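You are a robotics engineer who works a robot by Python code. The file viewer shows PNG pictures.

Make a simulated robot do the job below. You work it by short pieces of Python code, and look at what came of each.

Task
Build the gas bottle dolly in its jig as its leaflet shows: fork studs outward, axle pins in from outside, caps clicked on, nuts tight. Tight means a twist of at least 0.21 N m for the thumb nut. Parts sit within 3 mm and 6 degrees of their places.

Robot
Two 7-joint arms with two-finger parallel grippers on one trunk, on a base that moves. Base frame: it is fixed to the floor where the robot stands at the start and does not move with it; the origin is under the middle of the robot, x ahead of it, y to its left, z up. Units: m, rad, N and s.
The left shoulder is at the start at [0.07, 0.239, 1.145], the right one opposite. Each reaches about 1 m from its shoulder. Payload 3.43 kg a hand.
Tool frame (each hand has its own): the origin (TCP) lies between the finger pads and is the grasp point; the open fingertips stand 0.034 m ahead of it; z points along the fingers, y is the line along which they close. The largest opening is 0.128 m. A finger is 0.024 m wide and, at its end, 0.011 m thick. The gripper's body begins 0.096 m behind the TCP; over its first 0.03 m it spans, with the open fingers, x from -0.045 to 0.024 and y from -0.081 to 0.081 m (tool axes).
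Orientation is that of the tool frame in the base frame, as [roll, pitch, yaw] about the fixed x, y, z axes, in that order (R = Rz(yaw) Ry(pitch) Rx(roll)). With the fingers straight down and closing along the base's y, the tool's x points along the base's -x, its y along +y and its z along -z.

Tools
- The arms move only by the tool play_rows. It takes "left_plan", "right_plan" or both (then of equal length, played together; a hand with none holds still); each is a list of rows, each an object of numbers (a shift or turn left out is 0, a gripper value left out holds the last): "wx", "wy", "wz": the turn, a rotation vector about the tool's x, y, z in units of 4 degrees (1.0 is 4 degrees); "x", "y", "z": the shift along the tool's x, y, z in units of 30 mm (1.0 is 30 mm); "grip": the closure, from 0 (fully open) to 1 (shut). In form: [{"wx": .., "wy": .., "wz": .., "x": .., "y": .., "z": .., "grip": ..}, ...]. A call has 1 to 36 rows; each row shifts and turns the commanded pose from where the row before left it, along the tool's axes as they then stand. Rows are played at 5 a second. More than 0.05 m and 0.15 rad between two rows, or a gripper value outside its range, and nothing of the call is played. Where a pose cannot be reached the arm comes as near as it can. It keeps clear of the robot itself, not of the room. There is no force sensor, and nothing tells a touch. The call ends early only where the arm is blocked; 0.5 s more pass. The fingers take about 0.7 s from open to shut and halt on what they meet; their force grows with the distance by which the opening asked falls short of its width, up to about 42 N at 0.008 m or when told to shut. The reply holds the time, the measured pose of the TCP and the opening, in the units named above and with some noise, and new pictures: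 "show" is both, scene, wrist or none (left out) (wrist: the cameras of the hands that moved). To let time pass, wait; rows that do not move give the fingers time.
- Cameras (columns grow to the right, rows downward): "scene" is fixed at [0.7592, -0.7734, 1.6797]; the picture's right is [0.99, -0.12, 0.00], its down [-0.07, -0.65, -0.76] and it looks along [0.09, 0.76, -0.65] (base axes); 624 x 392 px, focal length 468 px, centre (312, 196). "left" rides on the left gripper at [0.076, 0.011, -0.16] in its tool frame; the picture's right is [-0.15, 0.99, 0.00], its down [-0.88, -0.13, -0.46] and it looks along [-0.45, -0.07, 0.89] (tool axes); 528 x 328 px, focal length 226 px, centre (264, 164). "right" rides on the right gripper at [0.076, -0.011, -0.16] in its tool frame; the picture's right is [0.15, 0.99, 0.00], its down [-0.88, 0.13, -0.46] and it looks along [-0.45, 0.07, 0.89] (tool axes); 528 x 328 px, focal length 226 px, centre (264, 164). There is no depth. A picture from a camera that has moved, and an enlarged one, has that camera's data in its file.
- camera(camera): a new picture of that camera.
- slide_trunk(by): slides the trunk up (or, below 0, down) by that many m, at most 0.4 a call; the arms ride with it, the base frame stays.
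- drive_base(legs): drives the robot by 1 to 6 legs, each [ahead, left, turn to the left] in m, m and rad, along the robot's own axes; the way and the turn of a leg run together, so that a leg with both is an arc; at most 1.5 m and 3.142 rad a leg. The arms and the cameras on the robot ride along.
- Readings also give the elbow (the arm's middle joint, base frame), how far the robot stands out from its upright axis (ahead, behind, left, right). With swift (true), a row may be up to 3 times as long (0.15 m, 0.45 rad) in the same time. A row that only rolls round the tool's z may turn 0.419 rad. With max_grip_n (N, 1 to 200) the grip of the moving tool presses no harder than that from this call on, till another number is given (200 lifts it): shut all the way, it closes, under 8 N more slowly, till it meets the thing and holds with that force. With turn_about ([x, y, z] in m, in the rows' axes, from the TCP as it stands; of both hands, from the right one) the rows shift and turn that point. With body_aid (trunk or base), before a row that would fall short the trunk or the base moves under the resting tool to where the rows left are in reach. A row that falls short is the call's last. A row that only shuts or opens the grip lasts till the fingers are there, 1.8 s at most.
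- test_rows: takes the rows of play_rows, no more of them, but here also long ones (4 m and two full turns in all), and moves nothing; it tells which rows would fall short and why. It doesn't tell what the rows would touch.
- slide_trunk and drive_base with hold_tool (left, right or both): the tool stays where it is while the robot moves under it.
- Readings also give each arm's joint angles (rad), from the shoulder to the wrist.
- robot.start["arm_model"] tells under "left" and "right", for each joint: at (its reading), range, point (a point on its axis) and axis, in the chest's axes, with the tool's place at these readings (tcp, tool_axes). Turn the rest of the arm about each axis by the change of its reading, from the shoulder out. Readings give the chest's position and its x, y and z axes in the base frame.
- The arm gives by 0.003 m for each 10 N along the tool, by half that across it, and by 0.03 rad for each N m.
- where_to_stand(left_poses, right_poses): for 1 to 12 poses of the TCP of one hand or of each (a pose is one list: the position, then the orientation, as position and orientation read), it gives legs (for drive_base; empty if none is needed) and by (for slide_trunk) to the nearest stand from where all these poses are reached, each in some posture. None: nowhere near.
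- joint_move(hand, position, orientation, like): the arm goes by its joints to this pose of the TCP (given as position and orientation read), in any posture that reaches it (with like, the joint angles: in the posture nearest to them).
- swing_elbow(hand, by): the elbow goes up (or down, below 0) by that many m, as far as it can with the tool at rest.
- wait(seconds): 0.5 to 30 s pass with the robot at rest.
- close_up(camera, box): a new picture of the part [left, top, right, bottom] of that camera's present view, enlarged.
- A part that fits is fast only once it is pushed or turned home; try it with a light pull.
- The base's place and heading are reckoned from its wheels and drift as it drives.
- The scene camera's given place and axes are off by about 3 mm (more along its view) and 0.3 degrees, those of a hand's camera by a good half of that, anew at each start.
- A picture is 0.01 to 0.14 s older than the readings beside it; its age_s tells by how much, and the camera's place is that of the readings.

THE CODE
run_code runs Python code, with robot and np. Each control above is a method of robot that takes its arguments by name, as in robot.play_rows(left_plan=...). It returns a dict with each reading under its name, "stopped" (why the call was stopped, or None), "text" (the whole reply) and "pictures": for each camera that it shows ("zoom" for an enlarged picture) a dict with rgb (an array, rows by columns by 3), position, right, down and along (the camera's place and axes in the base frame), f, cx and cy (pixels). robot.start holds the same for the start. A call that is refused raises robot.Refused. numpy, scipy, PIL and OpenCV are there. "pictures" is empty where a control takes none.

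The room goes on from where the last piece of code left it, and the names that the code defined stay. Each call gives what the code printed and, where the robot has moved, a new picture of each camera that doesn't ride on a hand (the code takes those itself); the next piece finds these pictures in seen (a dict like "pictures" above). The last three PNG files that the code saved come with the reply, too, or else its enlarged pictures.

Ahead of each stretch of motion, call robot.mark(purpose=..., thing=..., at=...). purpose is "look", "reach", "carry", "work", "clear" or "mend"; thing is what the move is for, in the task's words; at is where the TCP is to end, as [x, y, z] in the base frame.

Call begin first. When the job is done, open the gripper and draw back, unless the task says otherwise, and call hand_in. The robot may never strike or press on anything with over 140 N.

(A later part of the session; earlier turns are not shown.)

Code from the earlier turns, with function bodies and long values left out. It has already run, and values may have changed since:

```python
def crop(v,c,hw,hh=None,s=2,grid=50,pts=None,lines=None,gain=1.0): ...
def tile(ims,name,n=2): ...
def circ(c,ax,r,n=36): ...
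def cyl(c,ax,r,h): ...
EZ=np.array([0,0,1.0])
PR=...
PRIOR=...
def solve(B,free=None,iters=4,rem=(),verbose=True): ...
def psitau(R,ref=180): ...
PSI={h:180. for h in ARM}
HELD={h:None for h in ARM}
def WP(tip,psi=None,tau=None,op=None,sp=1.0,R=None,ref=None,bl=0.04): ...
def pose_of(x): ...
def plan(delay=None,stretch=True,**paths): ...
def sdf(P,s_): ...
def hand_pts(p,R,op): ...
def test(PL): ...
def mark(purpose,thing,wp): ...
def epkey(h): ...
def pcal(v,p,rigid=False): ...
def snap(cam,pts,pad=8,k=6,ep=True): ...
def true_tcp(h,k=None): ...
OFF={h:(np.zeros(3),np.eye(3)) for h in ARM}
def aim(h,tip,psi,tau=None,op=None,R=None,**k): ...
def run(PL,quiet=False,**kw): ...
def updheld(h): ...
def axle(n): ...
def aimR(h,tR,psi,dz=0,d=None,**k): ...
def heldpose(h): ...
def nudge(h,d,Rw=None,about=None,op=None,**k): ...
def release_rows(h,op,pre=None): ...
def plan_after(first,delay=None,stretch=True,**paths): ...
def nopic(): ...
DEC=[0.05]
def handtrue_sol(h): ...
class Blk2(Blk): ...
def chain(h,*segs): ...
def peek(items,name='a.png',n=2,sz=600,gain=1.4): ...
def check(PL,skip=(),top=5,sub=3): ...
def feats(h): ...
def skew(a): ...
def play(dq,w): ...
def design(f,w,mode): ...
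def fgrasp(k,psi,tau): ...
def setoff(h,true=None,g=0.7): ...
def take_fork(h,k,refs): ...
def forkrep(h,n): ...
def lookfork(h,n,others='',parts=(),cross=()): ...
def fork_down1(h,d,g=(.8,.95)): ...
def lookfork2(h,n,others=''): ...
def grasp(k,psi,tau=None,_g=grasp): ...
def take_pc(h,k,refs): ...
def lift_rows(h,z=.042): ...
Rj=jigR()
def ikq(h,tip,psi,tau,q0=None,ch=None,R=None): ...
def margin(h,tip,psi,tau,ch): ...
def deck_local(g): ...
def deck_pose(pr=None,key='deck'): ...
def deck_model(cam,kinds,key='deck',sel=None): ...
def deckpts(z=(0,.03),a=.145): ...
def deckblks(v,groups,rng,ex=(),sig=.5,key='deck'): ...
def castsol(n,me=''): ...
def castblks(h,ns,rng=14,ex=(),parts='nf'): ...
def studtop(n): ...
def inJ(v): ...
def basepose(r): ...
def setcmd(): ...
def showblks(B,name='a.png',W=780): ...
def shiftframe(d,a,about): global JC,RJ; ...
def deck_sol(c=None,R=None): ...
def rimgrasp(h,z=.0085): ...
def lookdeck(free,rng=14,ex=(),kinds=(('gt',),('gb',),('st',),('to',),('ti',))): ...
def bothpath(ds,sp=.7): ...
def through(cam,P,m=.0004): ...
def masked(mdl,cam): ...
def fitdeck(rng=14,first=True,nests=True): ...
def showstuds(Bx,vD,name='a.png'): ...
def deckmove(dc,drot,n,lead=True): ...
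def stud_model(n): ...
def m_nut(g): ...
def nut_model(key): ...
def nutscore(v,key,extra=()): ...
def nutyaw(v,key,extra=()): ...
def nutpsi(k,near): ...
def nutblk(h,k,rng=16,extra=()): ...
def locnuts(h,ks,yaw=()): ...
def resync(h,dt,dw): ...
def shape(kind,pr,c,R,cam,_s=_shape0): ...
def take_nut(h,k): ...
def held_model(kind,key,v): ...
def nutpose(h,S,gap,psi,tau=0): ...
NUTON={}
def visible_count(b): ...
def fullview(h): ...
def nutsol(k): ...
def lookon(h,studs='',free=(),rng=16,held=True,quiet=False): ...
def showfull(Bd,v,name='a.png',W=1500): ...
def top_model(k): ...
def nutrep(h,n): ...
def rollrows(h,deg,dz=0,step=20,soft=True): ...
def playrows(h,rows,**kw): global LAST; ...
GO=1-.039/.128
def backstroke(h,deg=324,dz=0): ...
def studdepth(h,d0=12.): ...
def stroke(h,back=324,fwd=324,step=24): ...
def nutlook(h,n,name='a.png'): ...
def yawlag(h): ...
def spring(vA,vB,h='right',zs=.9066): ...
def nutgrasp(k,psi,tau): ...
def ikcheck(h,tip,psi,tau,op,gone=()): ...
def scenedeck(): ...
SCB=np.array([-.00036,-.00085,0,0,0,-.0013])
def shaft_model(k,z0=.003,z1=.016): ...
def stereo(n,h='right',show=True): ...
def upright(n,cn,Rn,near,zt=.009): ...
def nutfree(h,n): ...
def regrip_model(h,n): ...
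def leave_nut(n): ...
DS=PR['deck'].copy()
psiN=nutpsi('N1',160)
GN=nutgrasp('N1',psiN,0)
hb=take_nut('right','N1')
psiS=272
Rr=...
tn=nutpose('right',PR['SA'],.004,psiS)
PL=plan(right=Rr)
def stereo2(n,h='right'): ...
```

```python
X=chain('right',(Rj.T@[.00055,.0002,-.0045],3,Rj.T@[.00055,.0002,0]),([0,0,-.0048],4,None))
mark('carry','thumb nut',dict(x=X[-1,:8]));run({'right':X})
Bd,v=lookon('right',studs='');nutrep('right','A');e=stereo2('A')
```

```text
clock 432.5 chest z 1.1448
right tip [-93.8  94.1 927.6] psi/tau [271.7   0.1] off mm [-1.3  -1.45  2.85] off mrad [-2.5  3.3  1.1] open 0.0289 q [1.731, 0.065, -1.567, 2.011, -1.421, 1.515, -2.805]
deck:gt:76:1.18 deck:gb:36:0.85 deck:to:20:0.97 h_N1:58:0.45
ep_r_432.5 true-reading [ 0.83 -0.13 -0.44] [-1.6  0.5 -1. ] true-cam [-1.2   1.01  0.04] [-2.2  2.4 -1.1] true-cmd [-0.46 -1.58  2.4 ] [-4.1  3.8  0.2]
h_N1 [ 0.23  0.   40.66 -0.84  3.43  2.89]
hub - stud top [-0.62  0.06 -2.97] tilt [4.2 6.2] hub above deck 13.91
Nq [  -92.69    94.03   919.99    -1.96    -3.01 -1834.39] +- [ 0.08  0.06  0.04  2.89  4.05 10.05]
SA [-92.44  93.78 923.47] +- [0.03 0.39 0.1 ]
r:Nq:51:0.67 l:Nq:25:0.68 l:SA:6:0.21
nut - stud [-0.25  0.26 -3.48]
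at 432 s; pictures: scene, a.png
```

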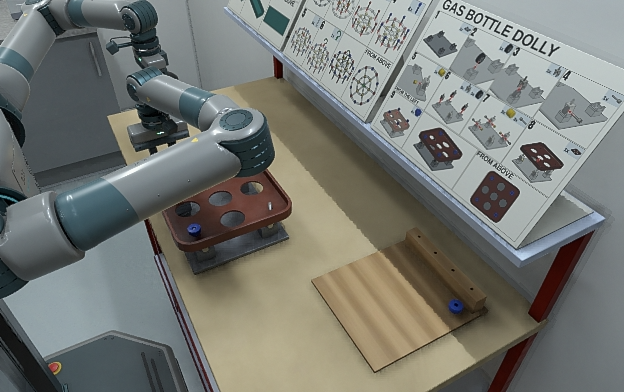

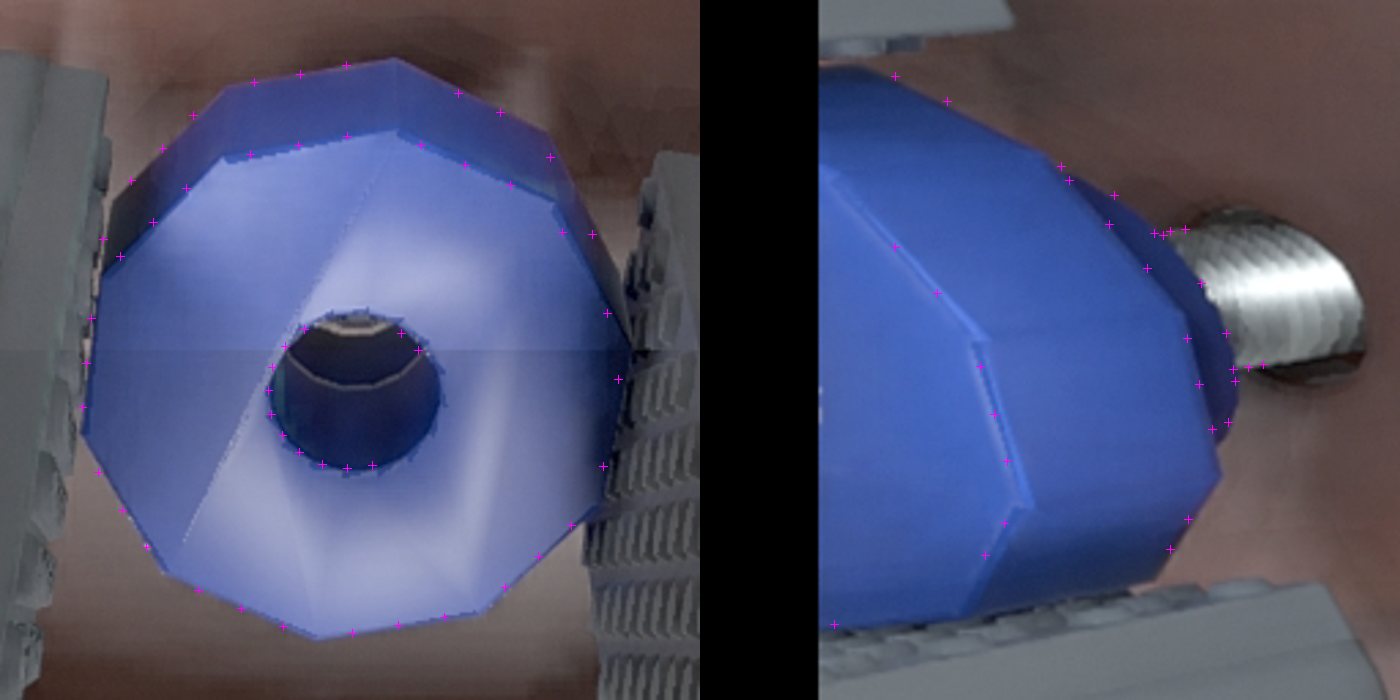

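```python
X=chain('right',([.0001,-.0001,-.0100],5,None))
mark('carry','thumb nut',dict(x=X[-1,:8]));run({'right':X},quiet=True)
PRIOR['h_N1']=(np.r_[0,0,PR['h_N1'][2],0,0,0],np.array([.001,.0004,.002,.008,.008,.1]))
mark('work','thumb nut',nudge('right',[0,0,-.003]))
playrows('right',rollrows('right',322,step=22))
ims=[nutlook('right','A')];Bd,v=lookon('right',studs='',held=False);nutrep('right','A');tile(ims,'a.png',1)
```

```text
clock 437.3 chest z 1.1437
right tip [-94.9  94.4 918.2] psi/tau [-50.1  -0.2] off mm [-2.46 -1.09  3.45] off mrad [1.6 1.2 3.9] open 0.0289 q [2.145, -0.03, -1.988, 2.016, -1.154, 0.981, 2.662]
stud top above hub bottom 12.05 nut yaw in hand 0.4 deg
in hand [ 0.35  0.04 40.06] hand psi -50.1 j7 2.662 open 0.0289
deck:gt:67:0.86 deck:gb:36:0.88 deck:to:23:0.14
ep_r_437.3 true-reading [ 2.18  0.28 -1.38] [-0.6 -0.9 -0.6] true-cam [ 0.4   1.39 -0.78] [ 0.7 -1.5  0.2] true-cmd [-0.27 -0.81  2.07] [1.  0.3 3.3]
hub - stud top [ -0.09   0.59 -12.71] tilt [-0.3  1.3] hub above deck 4.17
at 437 s; pictures: scene, a.png
```

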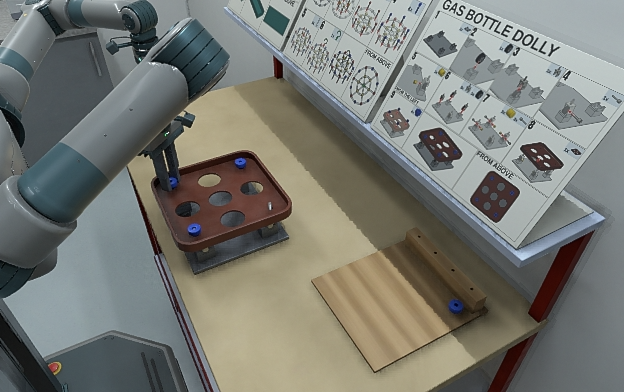

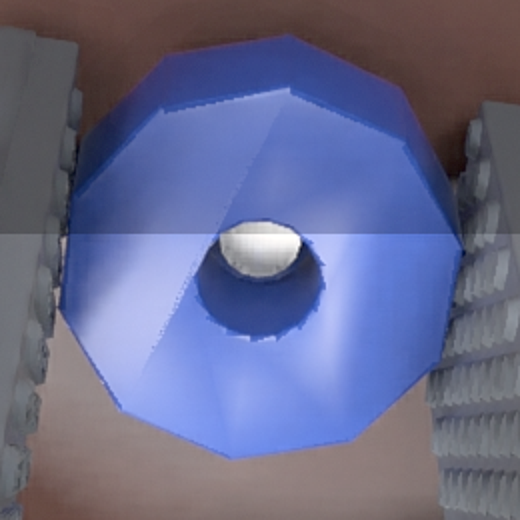

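```python
GF_N=20;ims=[]
for b_,f_ in((290,290),(315,315),(315,315)):
    stroke('right',b_,f_);ims.append(nutlook('right','A'))
tile(ims,'a.png',3)
```

```text
clock 444.9 chest z 1.144
right tip [-93.7  93.4 917. ] psi/tau [-50.2  -0.3] off mm [-1.26 -2.1   3.25] off mrad [4.5 0.8 1.9] open 0.027 q [2.136, -0.026, -1.986, 2.019, -1.168, 0.981, 2.674]
stud top above hub bottom 13.05 nut yaw in hand 2.4 deg
in hand [ 0.17  0.12 39.22] hand psi -50.2 j7 2.674 open 0.027
clock 452.9 chest z 1.1447
right tip [-94.9  94.3 915.2] psi/tau [-50.3  -0.3] off mm [-2.41 -1.15  2.55] off mrad [3.8 1.7 0.9] open 0.027 q [2.119, -0.023, -1.974, 2.018, -1.182, 1.0, 2.686]
stud top above hub bottom 14.05 nut yaw in hand -5.6 deg
in hand [ 0.77  0.04 39.11] hand psi -50.3 j7 2.686 open 0.027
clock 461.0 chest z 1.1448
right tip [-93.8  94.  912.8] psi/tau [-50.6  -0.1] off mm [-1.32 -1.44  1.24] off mrad [-1.1  2.9 -5.1] open 0.027 q [2.098, -0.017, -1.962, 2.016, -1.199, 1.021, 2.7]
stud top above hub bottom 15.30 nut yaw in hand -13.5 deg
in hand [ 0.73  0.01 38.09] hand psi -50.6 j7 2.7 open 0.027
at 461 s; pictures: scene, a.png
```

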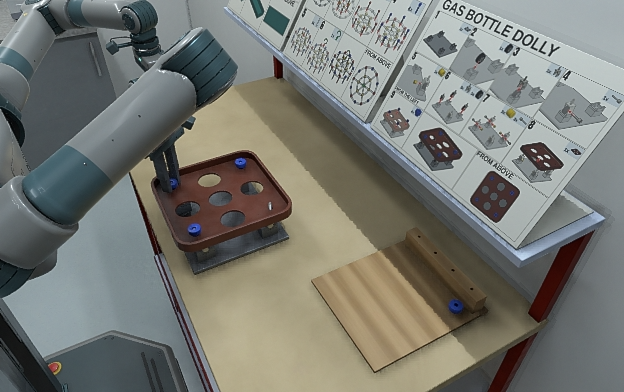

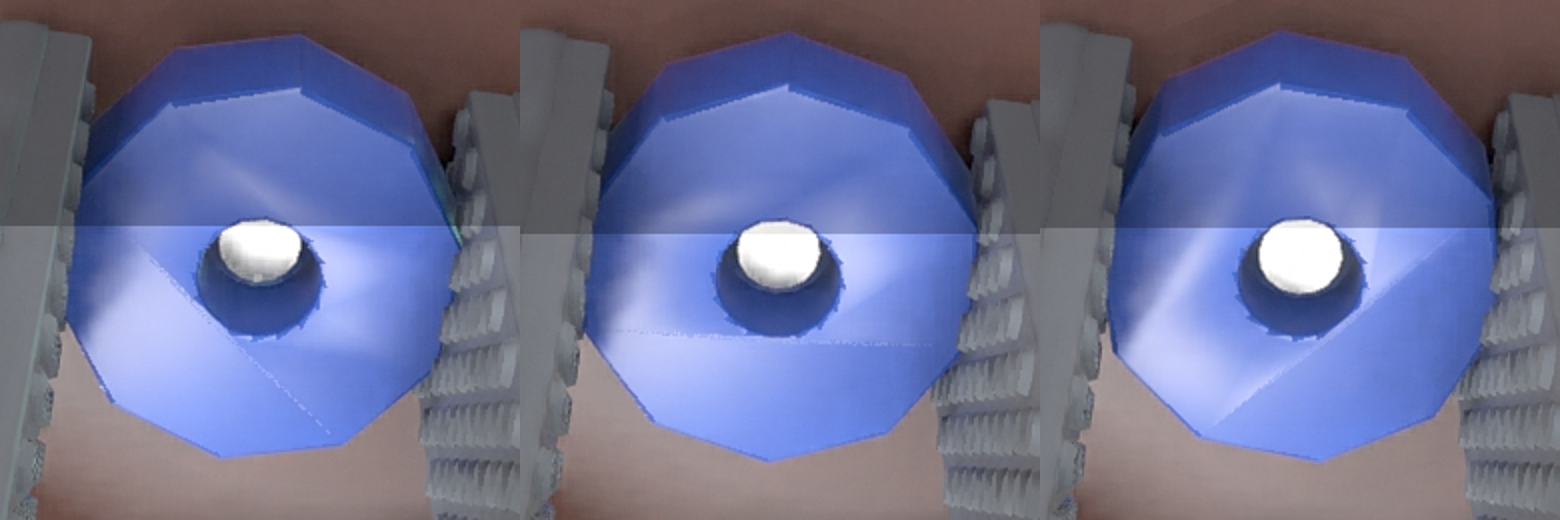

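```python
def finalstroke(n,fwd,back=270):
    key=HELD['right']['key'];y0=np.degrees(PR[key][5]);tail=(12,11,10,9,8,7,5);main=fwd-sum(tail);k=int(np.ceil((main-12)/24))
    rows=[dict(grip=GO)]+rollrows('right',-back,step=24)+[dict(),dict(grip=1.0)]+[dict(wz=3)]+[dict(wz=(main-12)/k/4,z=.0006/k/.03)]*k+[dict(wz=v/4) for v in tail]
    playrows('right',rows,max_grip_n=22,swift=True)
    im=nutlook('right',n);print('slip (mod 36) %.1f'%((y0+back-np.degrees(PR[key][5]))%36));tile([im],'a.png',1)
finalstroke('A',260)
```

```text
clock 468.7 chest z 1.1448
right tip [-93.6  93.3 913.1] psi/tau [-40.2  -0.2] off mm [-1.18 -2.14  2.14] off mrad [-1.2  3.4  2.4] open 0.0283 q [2.068, -0.005, -1.93, 2.018, -1.225, 1.063, 2.538]
stud top above hub bottom 15.90 nut yaw in hand 5.1 deg
in hand [-0.71  0.03 37.85] hand psi -40.2 j7 2.538 open 0.0283
slip (mod 36) 35.4
at 469 s; pictures: scene, a.png
```

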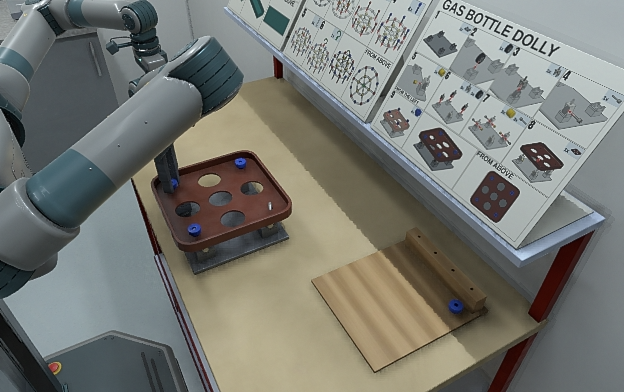

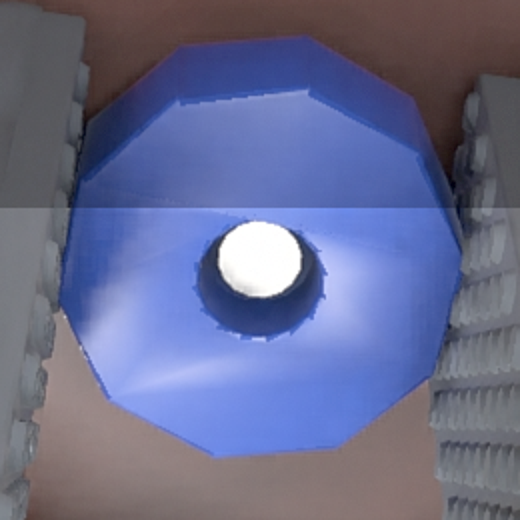

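```python
Bd,v=lookon('right',studs='',held=False);leave_nut('A')
psiN=nutpsi('N3',175);tauN=-30;GN=nutgrasp('N3',psiN,tauN);OFF['right']=(np.array([0,-.0012,.0012]),np.eye(3));DEC[0]=.08
Rr=[nudge('right',[0,0,.048],op=.040,sp=.6,bl=.018),WP([.08,-.20,.965],70,-3,.040),WP([.26,-.46,.905],160,-27,.040),aim('right',GN+[-.008,0,.038],psiN,tauN,.039,bl=.015),aim('right',GN+[-.002,0,.022],psiN,tauN,.039,sp=.5)]
PL=plan_after({'right':release_rows('right',.040)},right=Rr);check(PL,skip=('sA','nA','fA'));print(len(PL['right']));test(PL);nopic()
```

```text
deck:gt:56:0.92 deck:gb:23:0.62 deck:to:20:1.14
ep_r_468.7 true-reading [ 1.28  0.83 -1.46] [ 0.3 -2.2 -1. ] true-cam [ 0.85  1.08 -0.74] [ 1.6 -1.5  1.8] true-cmd [ 0.1  -1.32  0.68] [-0.9  1.3  1.3]
right rows 108 ikerr 0.0000 margin (0.2, 6, 55) q [ 1.47  0.86 -1.55  1.09 -1.8   1.01 -2.74] | deck:4.3@2 n3:7.6@107 rack:12.1@107 wA:17.7@0 tray:23.8@107
  between arms 98 mm @8
36
  test: every row is in reach
at 469 s; pictures: scene, a.png
```

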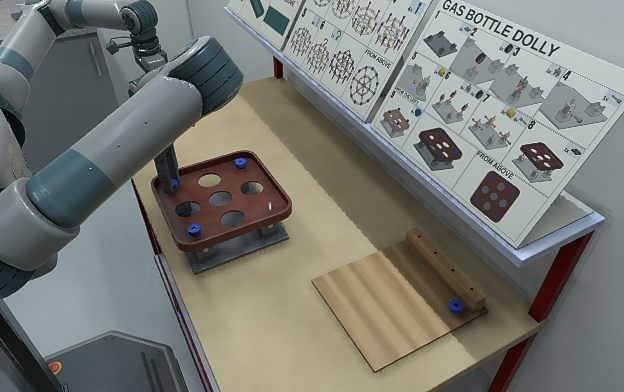

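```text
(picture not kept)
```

```python
mark('clear','thumb nut',Rr[0]);run({'right':PL['right'][:1]},quiet=True)
mark('reach','thumb nut',aim('right',GN,psiN,tauN));run({'right':PL['right'][1:]})
b=locnuts('right',['N3'])
vS=scenedeck()
peek([('scene',np.r_[PR['jig'][:2],.91],.17),('scene',PR['SA'],.03),('right',PR['N3'][:3]+EZ*.015,.035)],n=3,sz=520)
```

```text
clock 477.5 chest z 1.1453
right tip [ 338.8 -511.9  857.5] psi/tau [173.3 -29.9] off mm [-1.31 -1.39  0.46] off mrad [-0.2  2.6 -4.6] open 0.0395 q [1.62, 0.864, -1.824, 1.121, -1.669, 0.904, -2.693]
N3:71:0.44 yaw -23.9
ep_r_477.5 true-reading [0.56 0.2  0.35] [0.3 0.2 0.4] true-cam [-0.5   1.01  0.59] [ 0.4 -1.   0.2] true-cmd [-0.75 -1.19  0.81] [ 0.1  2.8 -4.1]
deck [  2.4   -1.91 901.49   0.87  -0.42  -7.18] +- [0.12 0.25 0.2  1.25 1.45 1.61]
s:deck:gt:160:0.21 s:deck:gb:72:0.18
D [ 96.12 -97.08 923.55] was [ 95.75 -97.45 923.55]
at 478 s; pictures: scene, a.png
```

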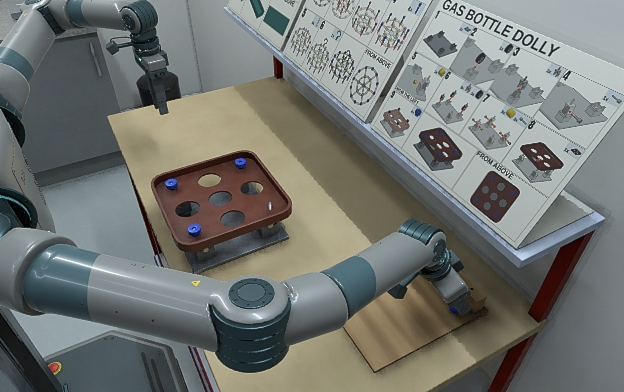

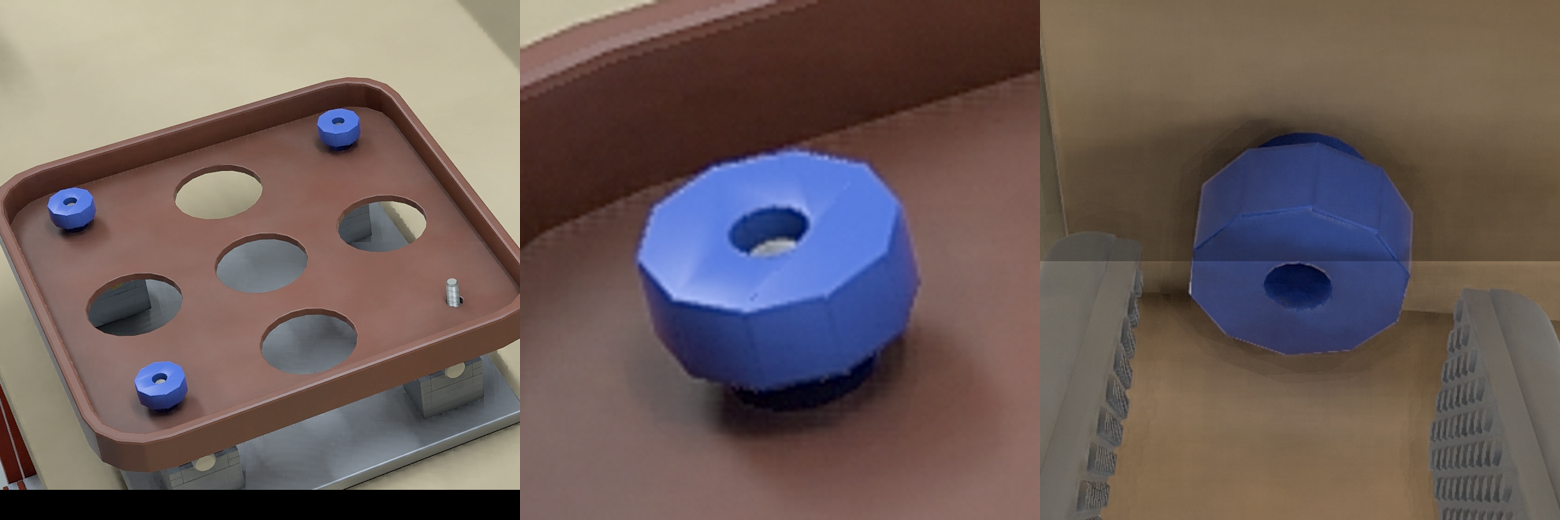

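```python
DS=PR['deck'].copy();PR['deck']=np.r_[DS[:2]+SCB[:2],.90145,0,0,DS[5]+SCB[5]]
PR['SD']=np.r_[PR['TD'][:2],.92355]
psiN=nutpsi('N3',175);GN=nutgrasp('N3',psiN,tauN)
setoff('right');DEC[0]=.06;PL=plan(right=[aim('right',GN,psiN,tauN,.039,sp=.35)]);check(PL,skip=('n3',))
PL['right']=np.vstack([PL['right'],np.r_[PL['right'][-1,:8],0.0]]);run(PL,max_grip_n=20)
epkey('right');hb=take_nut('right','N3');tile([hb.show(sz=600)],'a.png',1)
psiS=190;tn=nutpose('right',PR['SD'],.009,psiS,-30);print(tn[0],psitau(tn[1],psiS))
OFF['right']=(np.array([.0003,-.0012,.0008]),np.eye(3));DEC[0]=.06
Rr=[nudge('right',[-.012,0,.035],op=0.,sp=.6,bl=.025),WP([.22,-.33,.955],180,-30,0.),aimR('right',tn,psiS,d=[.018,-.035,.028],op=0.,bl=.025),aimR('right',tn,psiS,op=0.,sp=.5)]
PL=plan(right=Rr);check(PL);print(len(PL['right']));test(PL)
```

```text
right offset [-0.53 -1.19  0.93] [ 0.1  1.4 -2.1]
right rows 15 ikerr 0.0000 margin (0.26, 7, 13) q [ 1.54  0.84 -1.76  1.07 -1.69  0.89 -2.74] | tray:2.0@14 table:8.0@14 rack:9.9@14 shelf:31.4@0 deck:284.7@14
  between arms 359 mm @0
clock 480.1 chest z 1.1458
right tip [ 341.9 -512.   835.1] psi/tau [174.1 -29.8] off mm [-0.74 -1.48 -0.22] off mrad [ 0.9  4.9 -2. ] open 0.0275 q [1.592, 0.846, -1.847, 1.089, -1.648, 0.857, -2.719]
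h_N3 [ 6.39  0.06 39.96 -0.81 -3.26  8.8 ] +- [ 0.16  0.1   0.34  6.64  4.05 11.62]
r:h_N3:63:0.39
[ 0.0987 -0.0967  0.9409] (np.float64(189.66821252873814), np.float64(-29.606159439507866))
right rows 54 ikerr 0.0000 margin (0.28, 7, 3) q [ 1.49  0.59 -1.38  2.19 -2.05  1.64 -1.77] | tray:1.7@0 table:7.7@0 fD:8.7@53 sD:8.8@53 rack:11.2@0
  between arms 306 mm @53
18
  test: every row is in reach
at 480 s; pictures: scene, a.png
```

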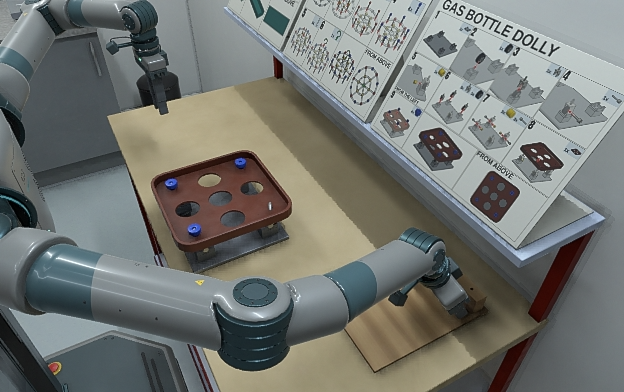

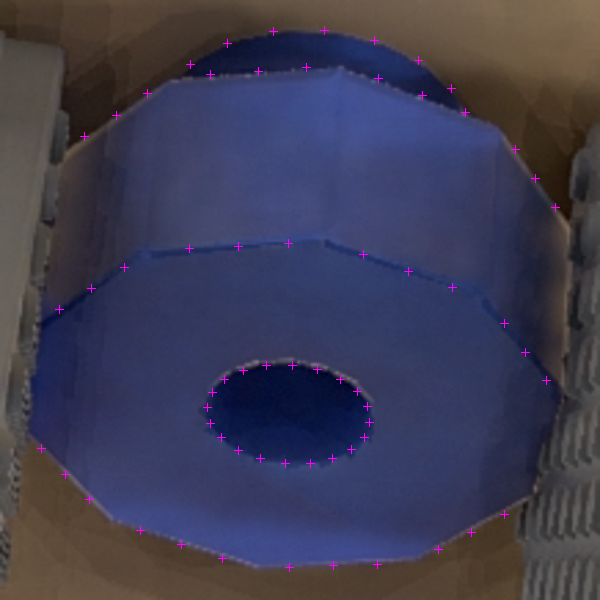

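```python
mark('carry','thumb nut',aimR('right',nutpose('right',PR['SD'],-.011,psiS,-30),psiS));run(PL)
PRIOR['SD']=(PR['SD'].copy(),np.array([.0008,.0008,.0001]));SDs=PR['SD'].copy()
Bd,v=lookon('right',studs='D',free=['SD']);e=nutrep('right','D')
Vc=pcal(v,PR);Q=np.vstack([pcal(b.v,PR).proj(b.fn(PR,pcal(b.v,PR).pos)[0][0][b.idx]) for b in Bd if len(b.idx)])
tile([crop(Vc,PR['SD']+EZ*.004,190,s=2,grid=0,pts=Q,gain=1.4)],'b.png',1)
peek([('scene',PR['SD']+EZ*.005,.035)],n=1,sz=600)
```

```text
clock 484.9 chest z 1.1434
right tip [ 98.1 -97.  941.8] psi/tau [189.6 -29.7] off mm [-0.34 -1.52  1.69] off mrad [ 1.8 -2.  -0.5] open 0.0275 q [1.869, 0.588, -1.826, 2.211, -1.955, 1.304, -1.609]
deck:gt:105:0.76 deck:gb:58:0.64 deck:to:22:0.24 SD:28:0.40 h_N3:63:0.44
ep_r_484.9 true-reading [-0.46  0.5  -1.24] [ 0.5  1.  -1.5] true-cam [-1.74  2.3  -0.86] [-1.   0.6 -0.1] true-cmd [-0.81 -1.02  0.45] [ 2.3 -1.  -2. ]
SD [ 98.37 -96.74 923.59]
h_N3 [ 6.3   0.   40.26  0.45 -3.03 -3.18]
hub - stud top [-3.11 -0.16  8.39] tilt [-1.9  4.7] hub above deck 25.39
at 485 s; pictures: scene, b.png, a.png
```

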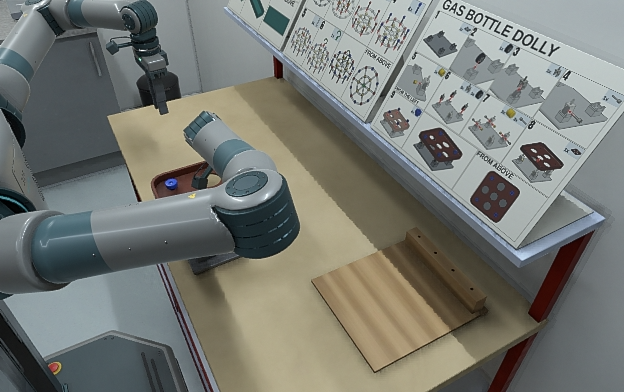

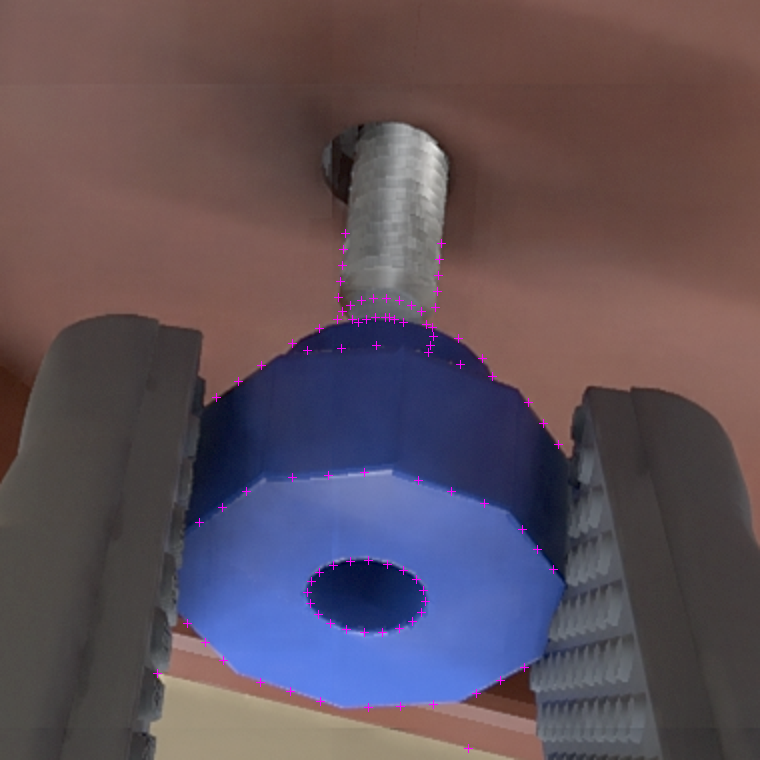

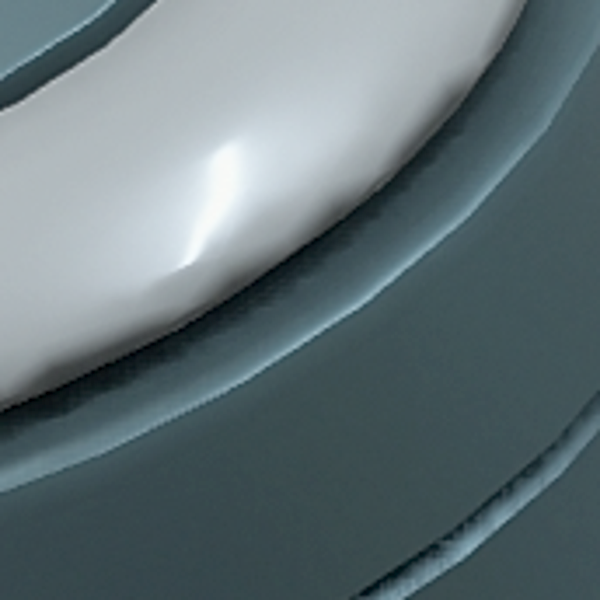

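```python
PR['SD']=SDs.copy();e=nutrep('right','D')
c,R=deck_pose();hc=c+R@[.095,-.095,PR['dg'][3]];print('hole',hc*1000)
v=snap('right',[PR['SD']+[a*.012,b*.012,z] for a in(-1,1) for b in(-1,1) for z in(-.018,.005)],2);Vc=pcal(v,PR)
S=PR['SD'];Q=np.vstack([circ(np.r_[S[:2],hc[2]],EZ,.004,20)[0],circ(S-EZ*.0012,EZ,.004,20)[0],circ(S,EZ,.003,16)[0]])
tile([crop(Vc,S-EZ*.008,80,s=5,grid=0,pts=list(Vc.proj(Q)),lines=[circ(hc,EZ,.0053,40)[0]],gain=1.3),crop(Vc,S-EZ*.008,80,s=5,grid=0,gain=1.3)],'a.png',2)
try: peek([('left',PR['SD'],.04)],name='b.png',n=1,sz=500)
except Exception as ex_: print('left cannot see',ex_)
```

```text
hub - stud top [-0.87  0.18  8.43] tilt [-1.9  4.7] hub above deck 25.39
hole [ 96.2317 -98.5606 906.593 ]
at 485 s; pictures: a.png, b.png
```

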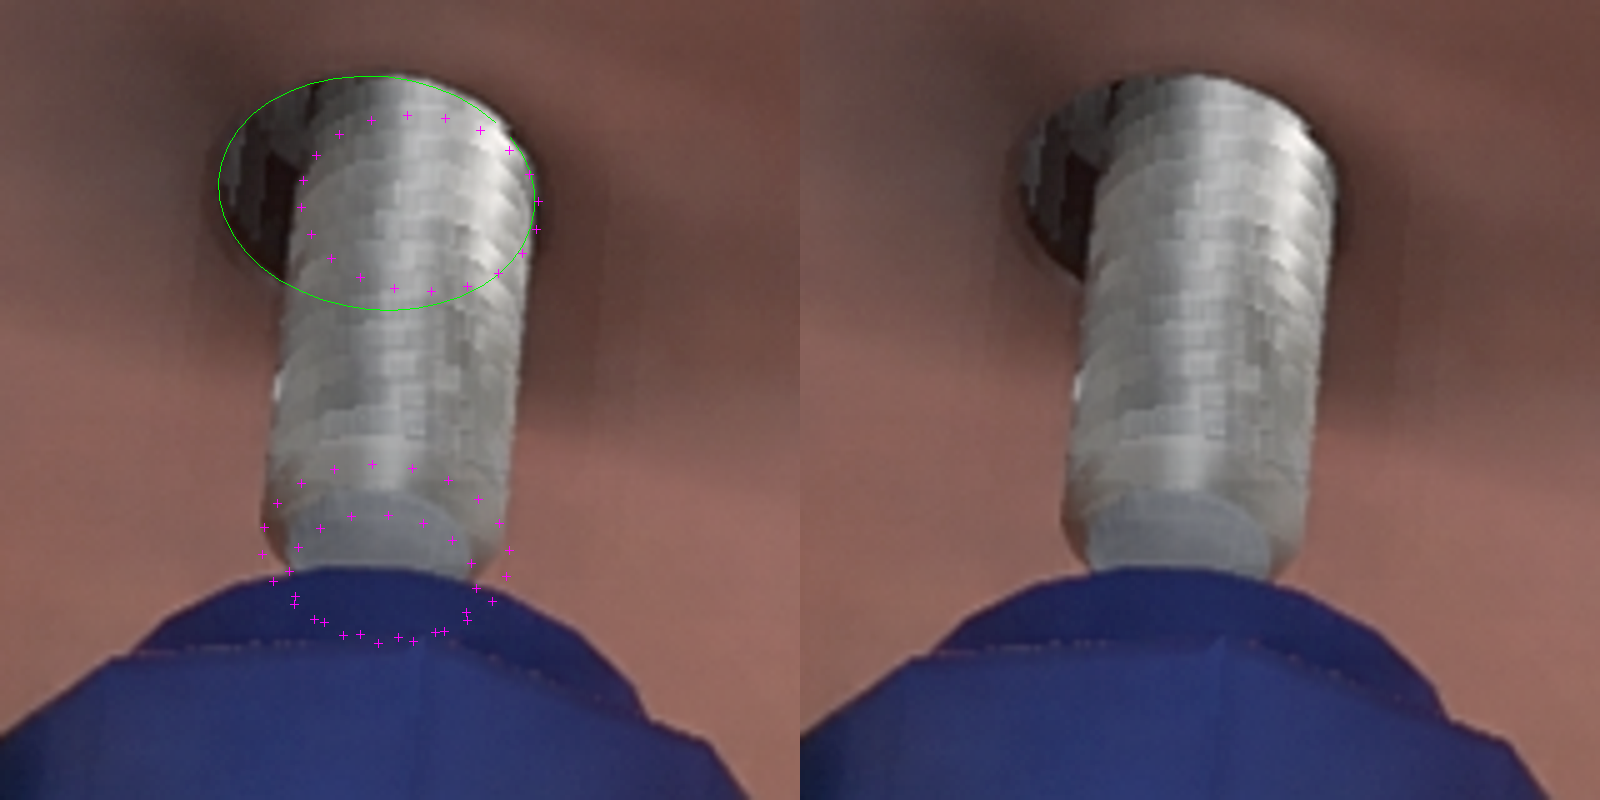

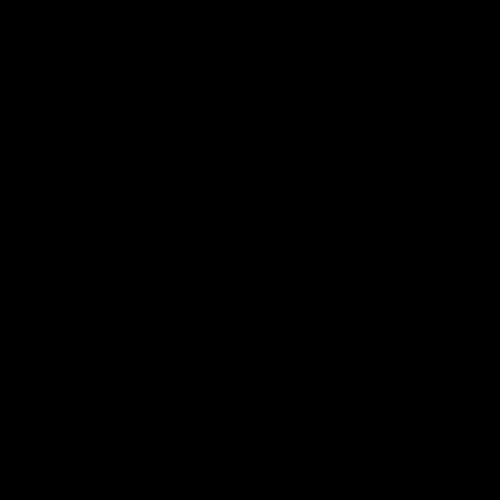

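```python
X=chain('right',(Rj.T@[.0008,-.0002,-.007],4,Rj.T@[.0008,-.0002,0]),([0,0,-.0046],4,None))
mark('carry','thumb nut',dict(x=X[-1,:8]));run({'right':X})
Bd,v=lookon('right',studs='');e=nutrep('right','D')
peek([('right',PR['SD'],.028)],n=1,sz=600)
```

```text
clock 487.0 chest z 1.1434
right tip [ 97.3 -97.9 928.8] psi/tau [189.6 -29.7] off mm [-1.92 -2.2   0.29] off mrad [ 1.8 -2.  -0.5] open 0.0275 q [1.847, 0.588, -1.838, 2.211, -1.988, 1.299, -1.6]
deck:gt:104:0.77 deck:gb:57:0.72 deck:to:23:0.09 h_N3:63:0.39
ep_r_487.0 true-reading [ 1.15  0.33 -1.11] [ 0.   0.9 -1.9] true-cam [-0.86  2.13 -1.38] [-0.4 -0.3 -1.4] true-cmd [-0.77 -1.87 -0.82] [ 1.8 -1.1 -2.4]
h_N3 [ 6.39 -0.03 40.04  0.25 -3.03 -4.83]
hub - stud top [-0.21 -0.93 -4.3 ] tilt [-2.2  5.8] hub above deck 12.66
at 487 s; pictures: scene, a.png
```

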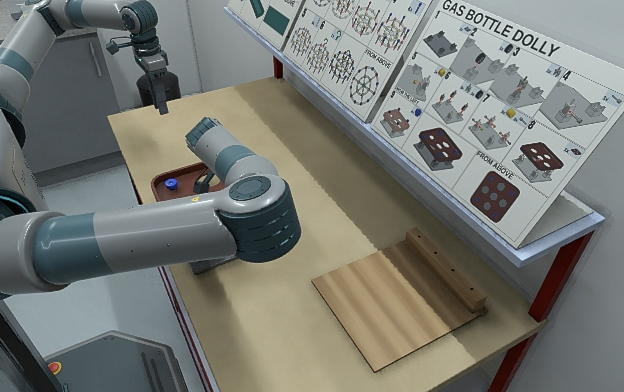

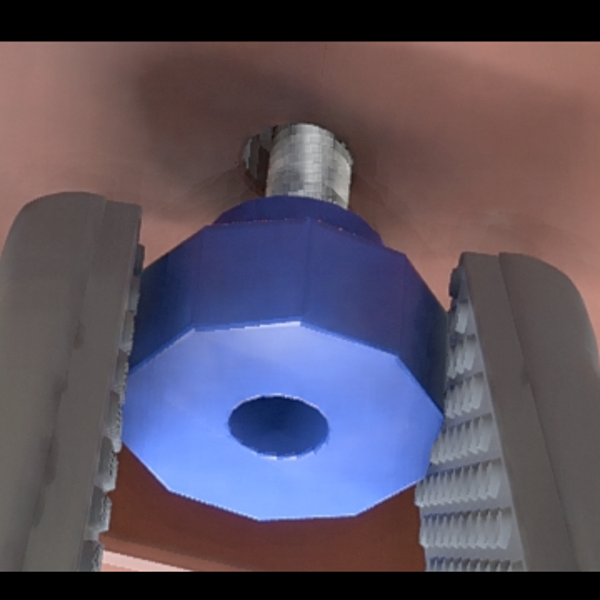

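```python
X=chain('right',([.0001,.0004,-.0077],5,None))
mark('carry','thumb nut',dict(x=X[-1,:8]));run({'right':X})
Bd,v=lookon('right',studs='');e=nutrep('right','D');cn,Rn=heldpose('right')
assert e[2]<-.0105
h='right';k='ND';PR[k]=np.r_[PR['SD'][:2]+[-.0002,-.0003],PR['SD'][2]-.0112,0,0,np.arctan2(Rn[1,0],Rn[0,0])];NUTON['D']=k;HELD[h]=None
psiS=psitau(true_tcp(h)[1],PSI[h])[0]+45;DEC[0]=.08;OFF[h]=(np.array([0,-.0013,0]),np.eye(3))
PL=plan_after({h:release_rows(h,.040)},right=[aim(h,PR[k][:3]+EZ*.008,psiS,0,.040,sp=.8)]);check(PL,skip=('sD','fD'))
# finger clearance to the nut after opening
print([round(1000*sdf(hand_pts(*pose_of(x),x[8]),cyl(PR[k][:3]+EZ*.0137,EZ,.015,.012)).min(),1) for x in PL[h]])
test(PL);nopic()
```

```text
clock 488.3 chest z 1.1434
right tip [ 98.7 -96.9 922.4] psi/tau [189.6 -29.7] off mm [-0.62 -1.6   1.59] off mrad [ 0.1 -2.3 -1.5] open 0.0275 q [1.833, 0.585, -1.843, 2.211, -2.005, 1.297, -1.593]
deck:gt:103:0.82 deck:gb:58:0.77 deck:to:22:0.18 h_N3:63:0.31
ep_r_488.3 true-reading [-0.15 -0.09 -1.85] [ 1.1  1.  -0.9] true-cam [-2.42  2.14 -1.21] [ 0.8  0.5 -0. ] true-cmd [-0.78 -1.69 -0.26] [ 1.2 -1.3 -2.4]
h_N3 [ 6.49 -0.01 40.04  1.79 -1.43  1.35]
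hub - stud top [ -0.2   -0.35 -11.49] tilt [-0.5  5. ] hub above deck 5.47
right rows 42 ikerr 0.0000 margin (0.18, 7, 39) q [ 1.55  0.48 -1.42  1.75 -1.56  1.71 -2.83] | deck:8.2@2 wD:21.8@0 pD:34.1@2 D:49.7@1 plate:83.4@2
  between arms 299 mm @41
[np.float64(3.5), np.float64(3.5), np.float64(3.7), np.float64(4.0), np.float64(4.2), np.float64(4.4), np.float64(4.4), np.float64(4.5), np.float64(4.5), np.float64(4.4), np.float64(4.4), np.float64(4.3), np.float64(4.3), np.float64(4.3)]
  test: every row is in reach
at 488 s; pictures: scene, a.png
```

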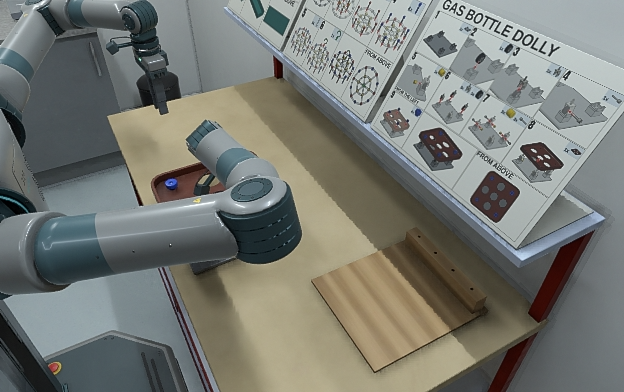

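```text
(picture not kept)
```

```python
mark('reach','thumb nut',dict(x=PL['right'][-1,:8]));run(PL)
b,t=nutfree('right','D');tile([b.show(sz=600)],'a.png',1)
```

```text
clock 491.8 chest z 1.1439
right tip [ 94.8 -97.6 922.8] psi/tau [234.4  -0.1] off mm [-1.07 -1.52  2.45] off mrad [ 3.1  0.9 -2.7] open 0.0393 q [1.838, 0.471, -1.813, 1.763, -1.36, 1.408, -2.85]
nut in tool [ 0.2   0.23 43.57] psi of flats 225.1 hand 234.2 tilt [2.7 4.7] pts 62
ep_r_491.8 true-reading [ 1.3  -1.15  0.02] [-1.8 -2.8 -2.6] true-cam [ 0.82 -1.13  0.45] [-0.8 -1.1 -4.1] true-cmd [ 0.23 -2.67  2.47] [ 1.4 -1.9 -5.3]
at 492 s; pictures: scene, a.png
```

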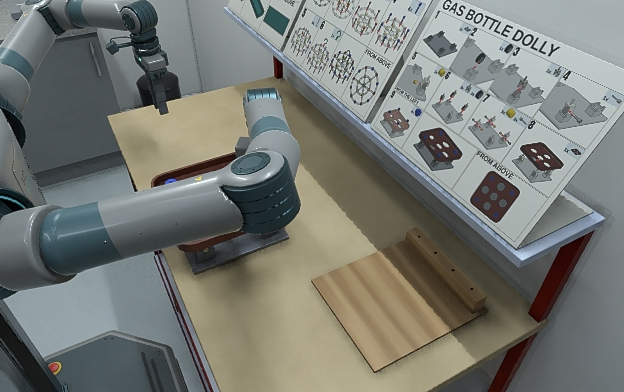

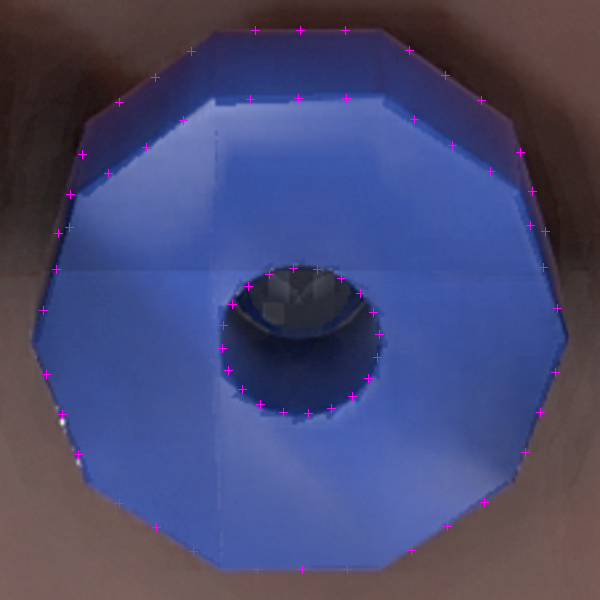

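```python
regrip_model('right','D');PR['h_ND'][2]-=.0018;PRIOR['h_ND'][0][2]-=.0018;updheld('right')
mark('work','thumb nut',nudge('right',[0,0,-.006]))
rows=[dict(z=.0018/.03),dict(grip=1.0),dict(z=.001/.03),dict(z=.001/.03)]+rollrows('right',315,step=22)
playrows('right',rows,max_grip_n=20,swift=True)
ims=[nutlook('right','D')];tile(ims,'a.png',1)
```

```text
clock 497.0 chest z 1.1435
right tip [ 95.6 -97.5 919.8] psi/tau [-80.3  -0.1] off mm [-0.37 -1.38  3.25] off mrad [1.2 4.9 2.9] open 0.0271 q [2.107, 0.347, -2.227, 1.759, -1.1, 1.08, 2.519]
stud top above hub bottom 12.05 nut yaw in hand 11.4 deg
in hand [ 0.29  0.16 40.58] hand psi -80.3 j7 2.519 open 0.0271
at 497 s; pictures: scene, a.png
```

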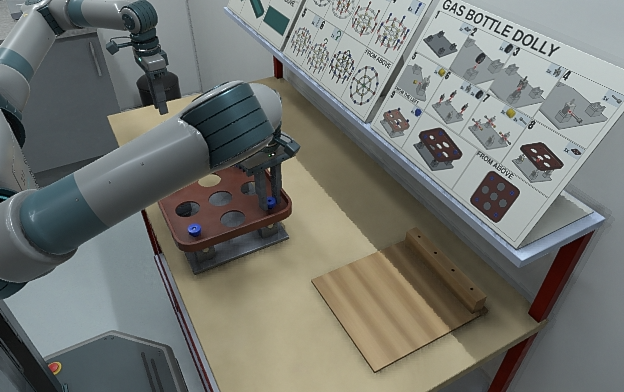

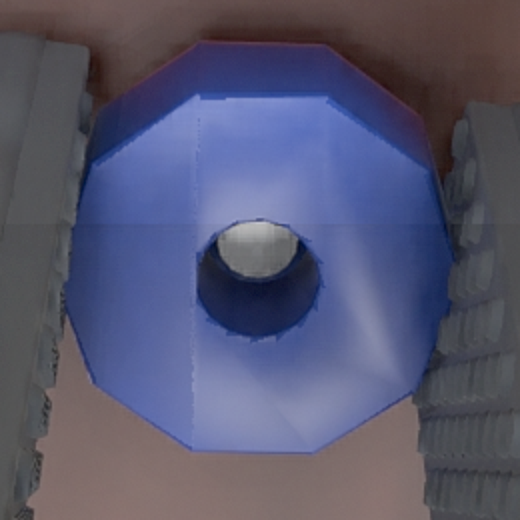

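```python
ims=[]
for i in range(3):
    stroke('right',315,315);ims.append(nutlook('right','D'))
tile(ims,'a.png',3)
```

```text
clock 505.0 chest z 1.145
right tip [ 96.3 -99.1 916.6] psi/tau [-80.4  -0.1] off mm [ 0.43 -3.02  1.14] off mrad [0.9 6.8 1.9] open 0.0271 q [2.087, 0.356, -2.208, 1.759, -1.121, 1.094, 2.529]
stud top above hub bottom 13.20 nut yaw in hand 2.9 deg
in hand [ 0.11  0.08 39.61] hand psi -80.4 j7 2.529 open 0.0271
clock 513.0 chest z 1.1451
right tip [ 95.2 -96.8 914.1] psi/tau [-80.3   0. ] off mm [-0.7  -0.76 -0.26] off mrad [-0.6  3.5  2.9] open 0.0271 q [2.079, 0.361, -2.197, 1.765, -1.138, 1.1, 2.545]
stud top above hub bottom 14.20 nut yaw in hand -6.5 deg
in hand [ 0.12  0.03 38.66] hand psi -80.3 j7 2.545 open 0.0271
clock 521.0 chest z 1.1431
right tip [ 95.4 -98.3 913.7] psi/tau [-80.3   0.1] off mm [-0.51 -2.24  0.43] off mrad [-2.1  0.3  2.9] open 0.027 q [2.079, 0.361, -2.192, 1.765, -1.141, 1.105, 2.545]
stud top above hub bottom 15.35 nut yaw in hand -15.0 deg
in hand [-0.21  0.04 39.  ] hand psi -80.3 j7 2.545 open 0.027
at 521 s; pictures: scene, a.png
```

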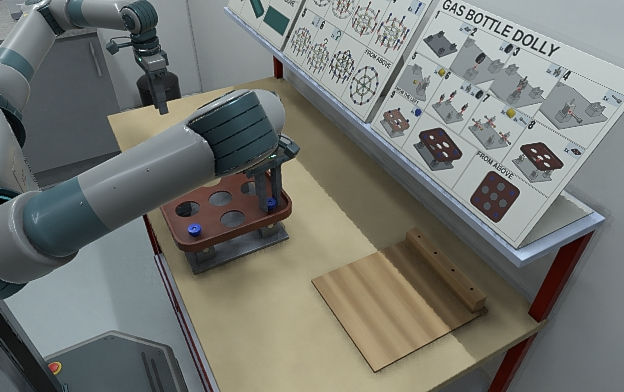

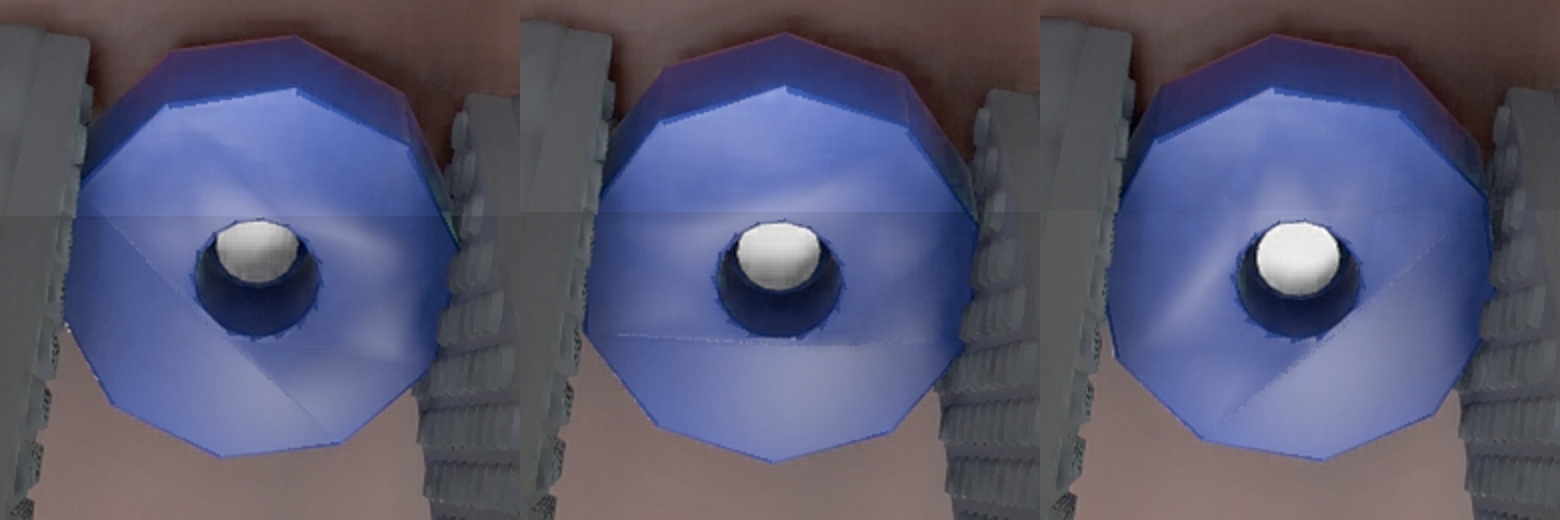

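```python
finalstroke('D',234)
```

```text
clock 528.7 chest z 1.1456
right tip [ 95.5 -97.9 912. ] psi/tau [-44.2  -0.2] off mm [-0.41 -1.84 -0.67] off mrad [2.4 3.3 4.6] open 0.0288 q [2.002, 0.405, -2.087, 1.765, -1.22, 1.187, 1.953]
stud top above hub bottom 15.75 nut yaw in hand 10.6 deg
in hand [-0.6   0.09 39.23] hand psi -44.2 j7 1.953 open 0.0288
slip (mod 36) 28.4
at 529 s; pictures: scene, a.png
```

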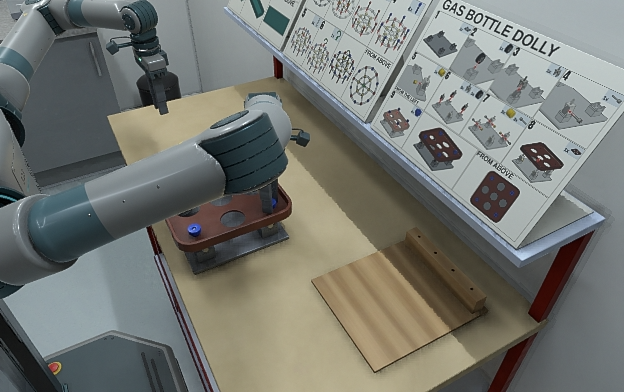

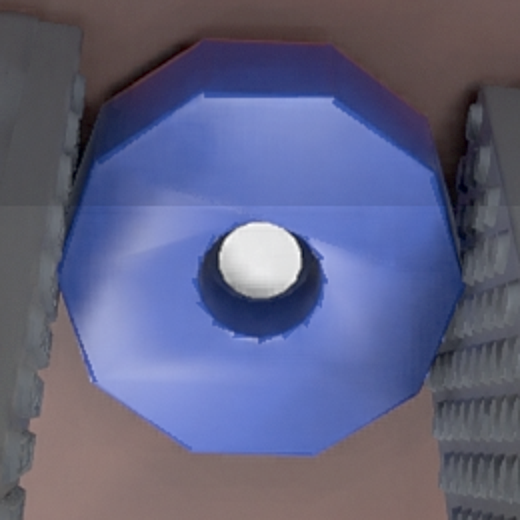

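```python
Bd,v=lookon('right',studs='',held=False,quiet=True);leave_nut('D');DEC[0]=.09
Rr=[nudge('right',[0,0,.048],op=.040,sp=.6,bl=.018),WP([.07,-.30,.985],15,0,.06),WP([.06,-.46,.985],60,0,.08)]
PL=plan_after({'right':release_rows('right',.040)},right=Rr);check(PL,skip=('sD','nD','fD'));print(len(PL['right']));test(PL);nopic()
```

```text
right rows 60 ikerr 0.0000 margin (0.2, 6, 40) q [ 1.7   1.15 -1.45  1.73 -1.48  1.8  -0.46] | deck:6.1@2 wD:19.4@1 pD:32.1@1 D:47.5@0 plate:81.3@0
  between arms 307 mm @8
20
  test: every row is in reach
at 529 s; pictures: scene, a.png
```

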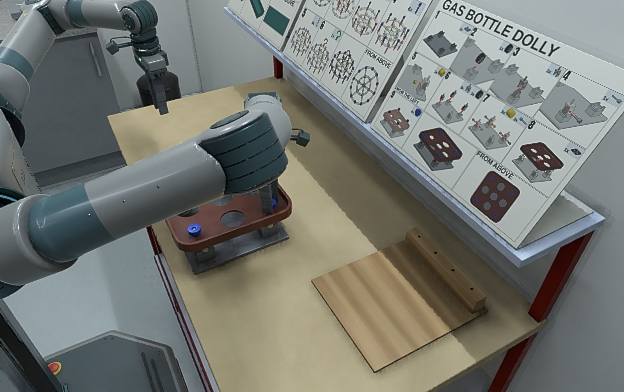

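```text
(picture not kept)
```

```python
mark('clear','thumb nut',Rr[-1]);run(PL)
peek([('scene',np.r_[PR['jig'][:2],.89],.19)],name='a.png',n=1,sz=1100)
peek([('scene',axle('C')+[0,-.015,-.005],.035),('scene',axle('D')+[0,-.015,-.005],.035),('left',axle('A')+[0,.015,0],.035),('left',axle('B')+[0,.015,0],.035)]+[('scene',PR['S'+n]-EZ*.004,.025) for n in 'ABCD'],name='b.png',n=4,sz=400)
```

```text
clock 534.4 chest z 1.1454
right tip [  58.8 -460.7  983.5] psi/tau [60.1  0.2] off mm [-1.25 -0.73 -1.5 ] off mrad [5.9 4.2 2.2] open 0.0797 q [2.1, 1.136, -1.984, 1.742, -1.344, 1.602, -0.489]
at 534 s; pictures: scene, a.png, b.png
```

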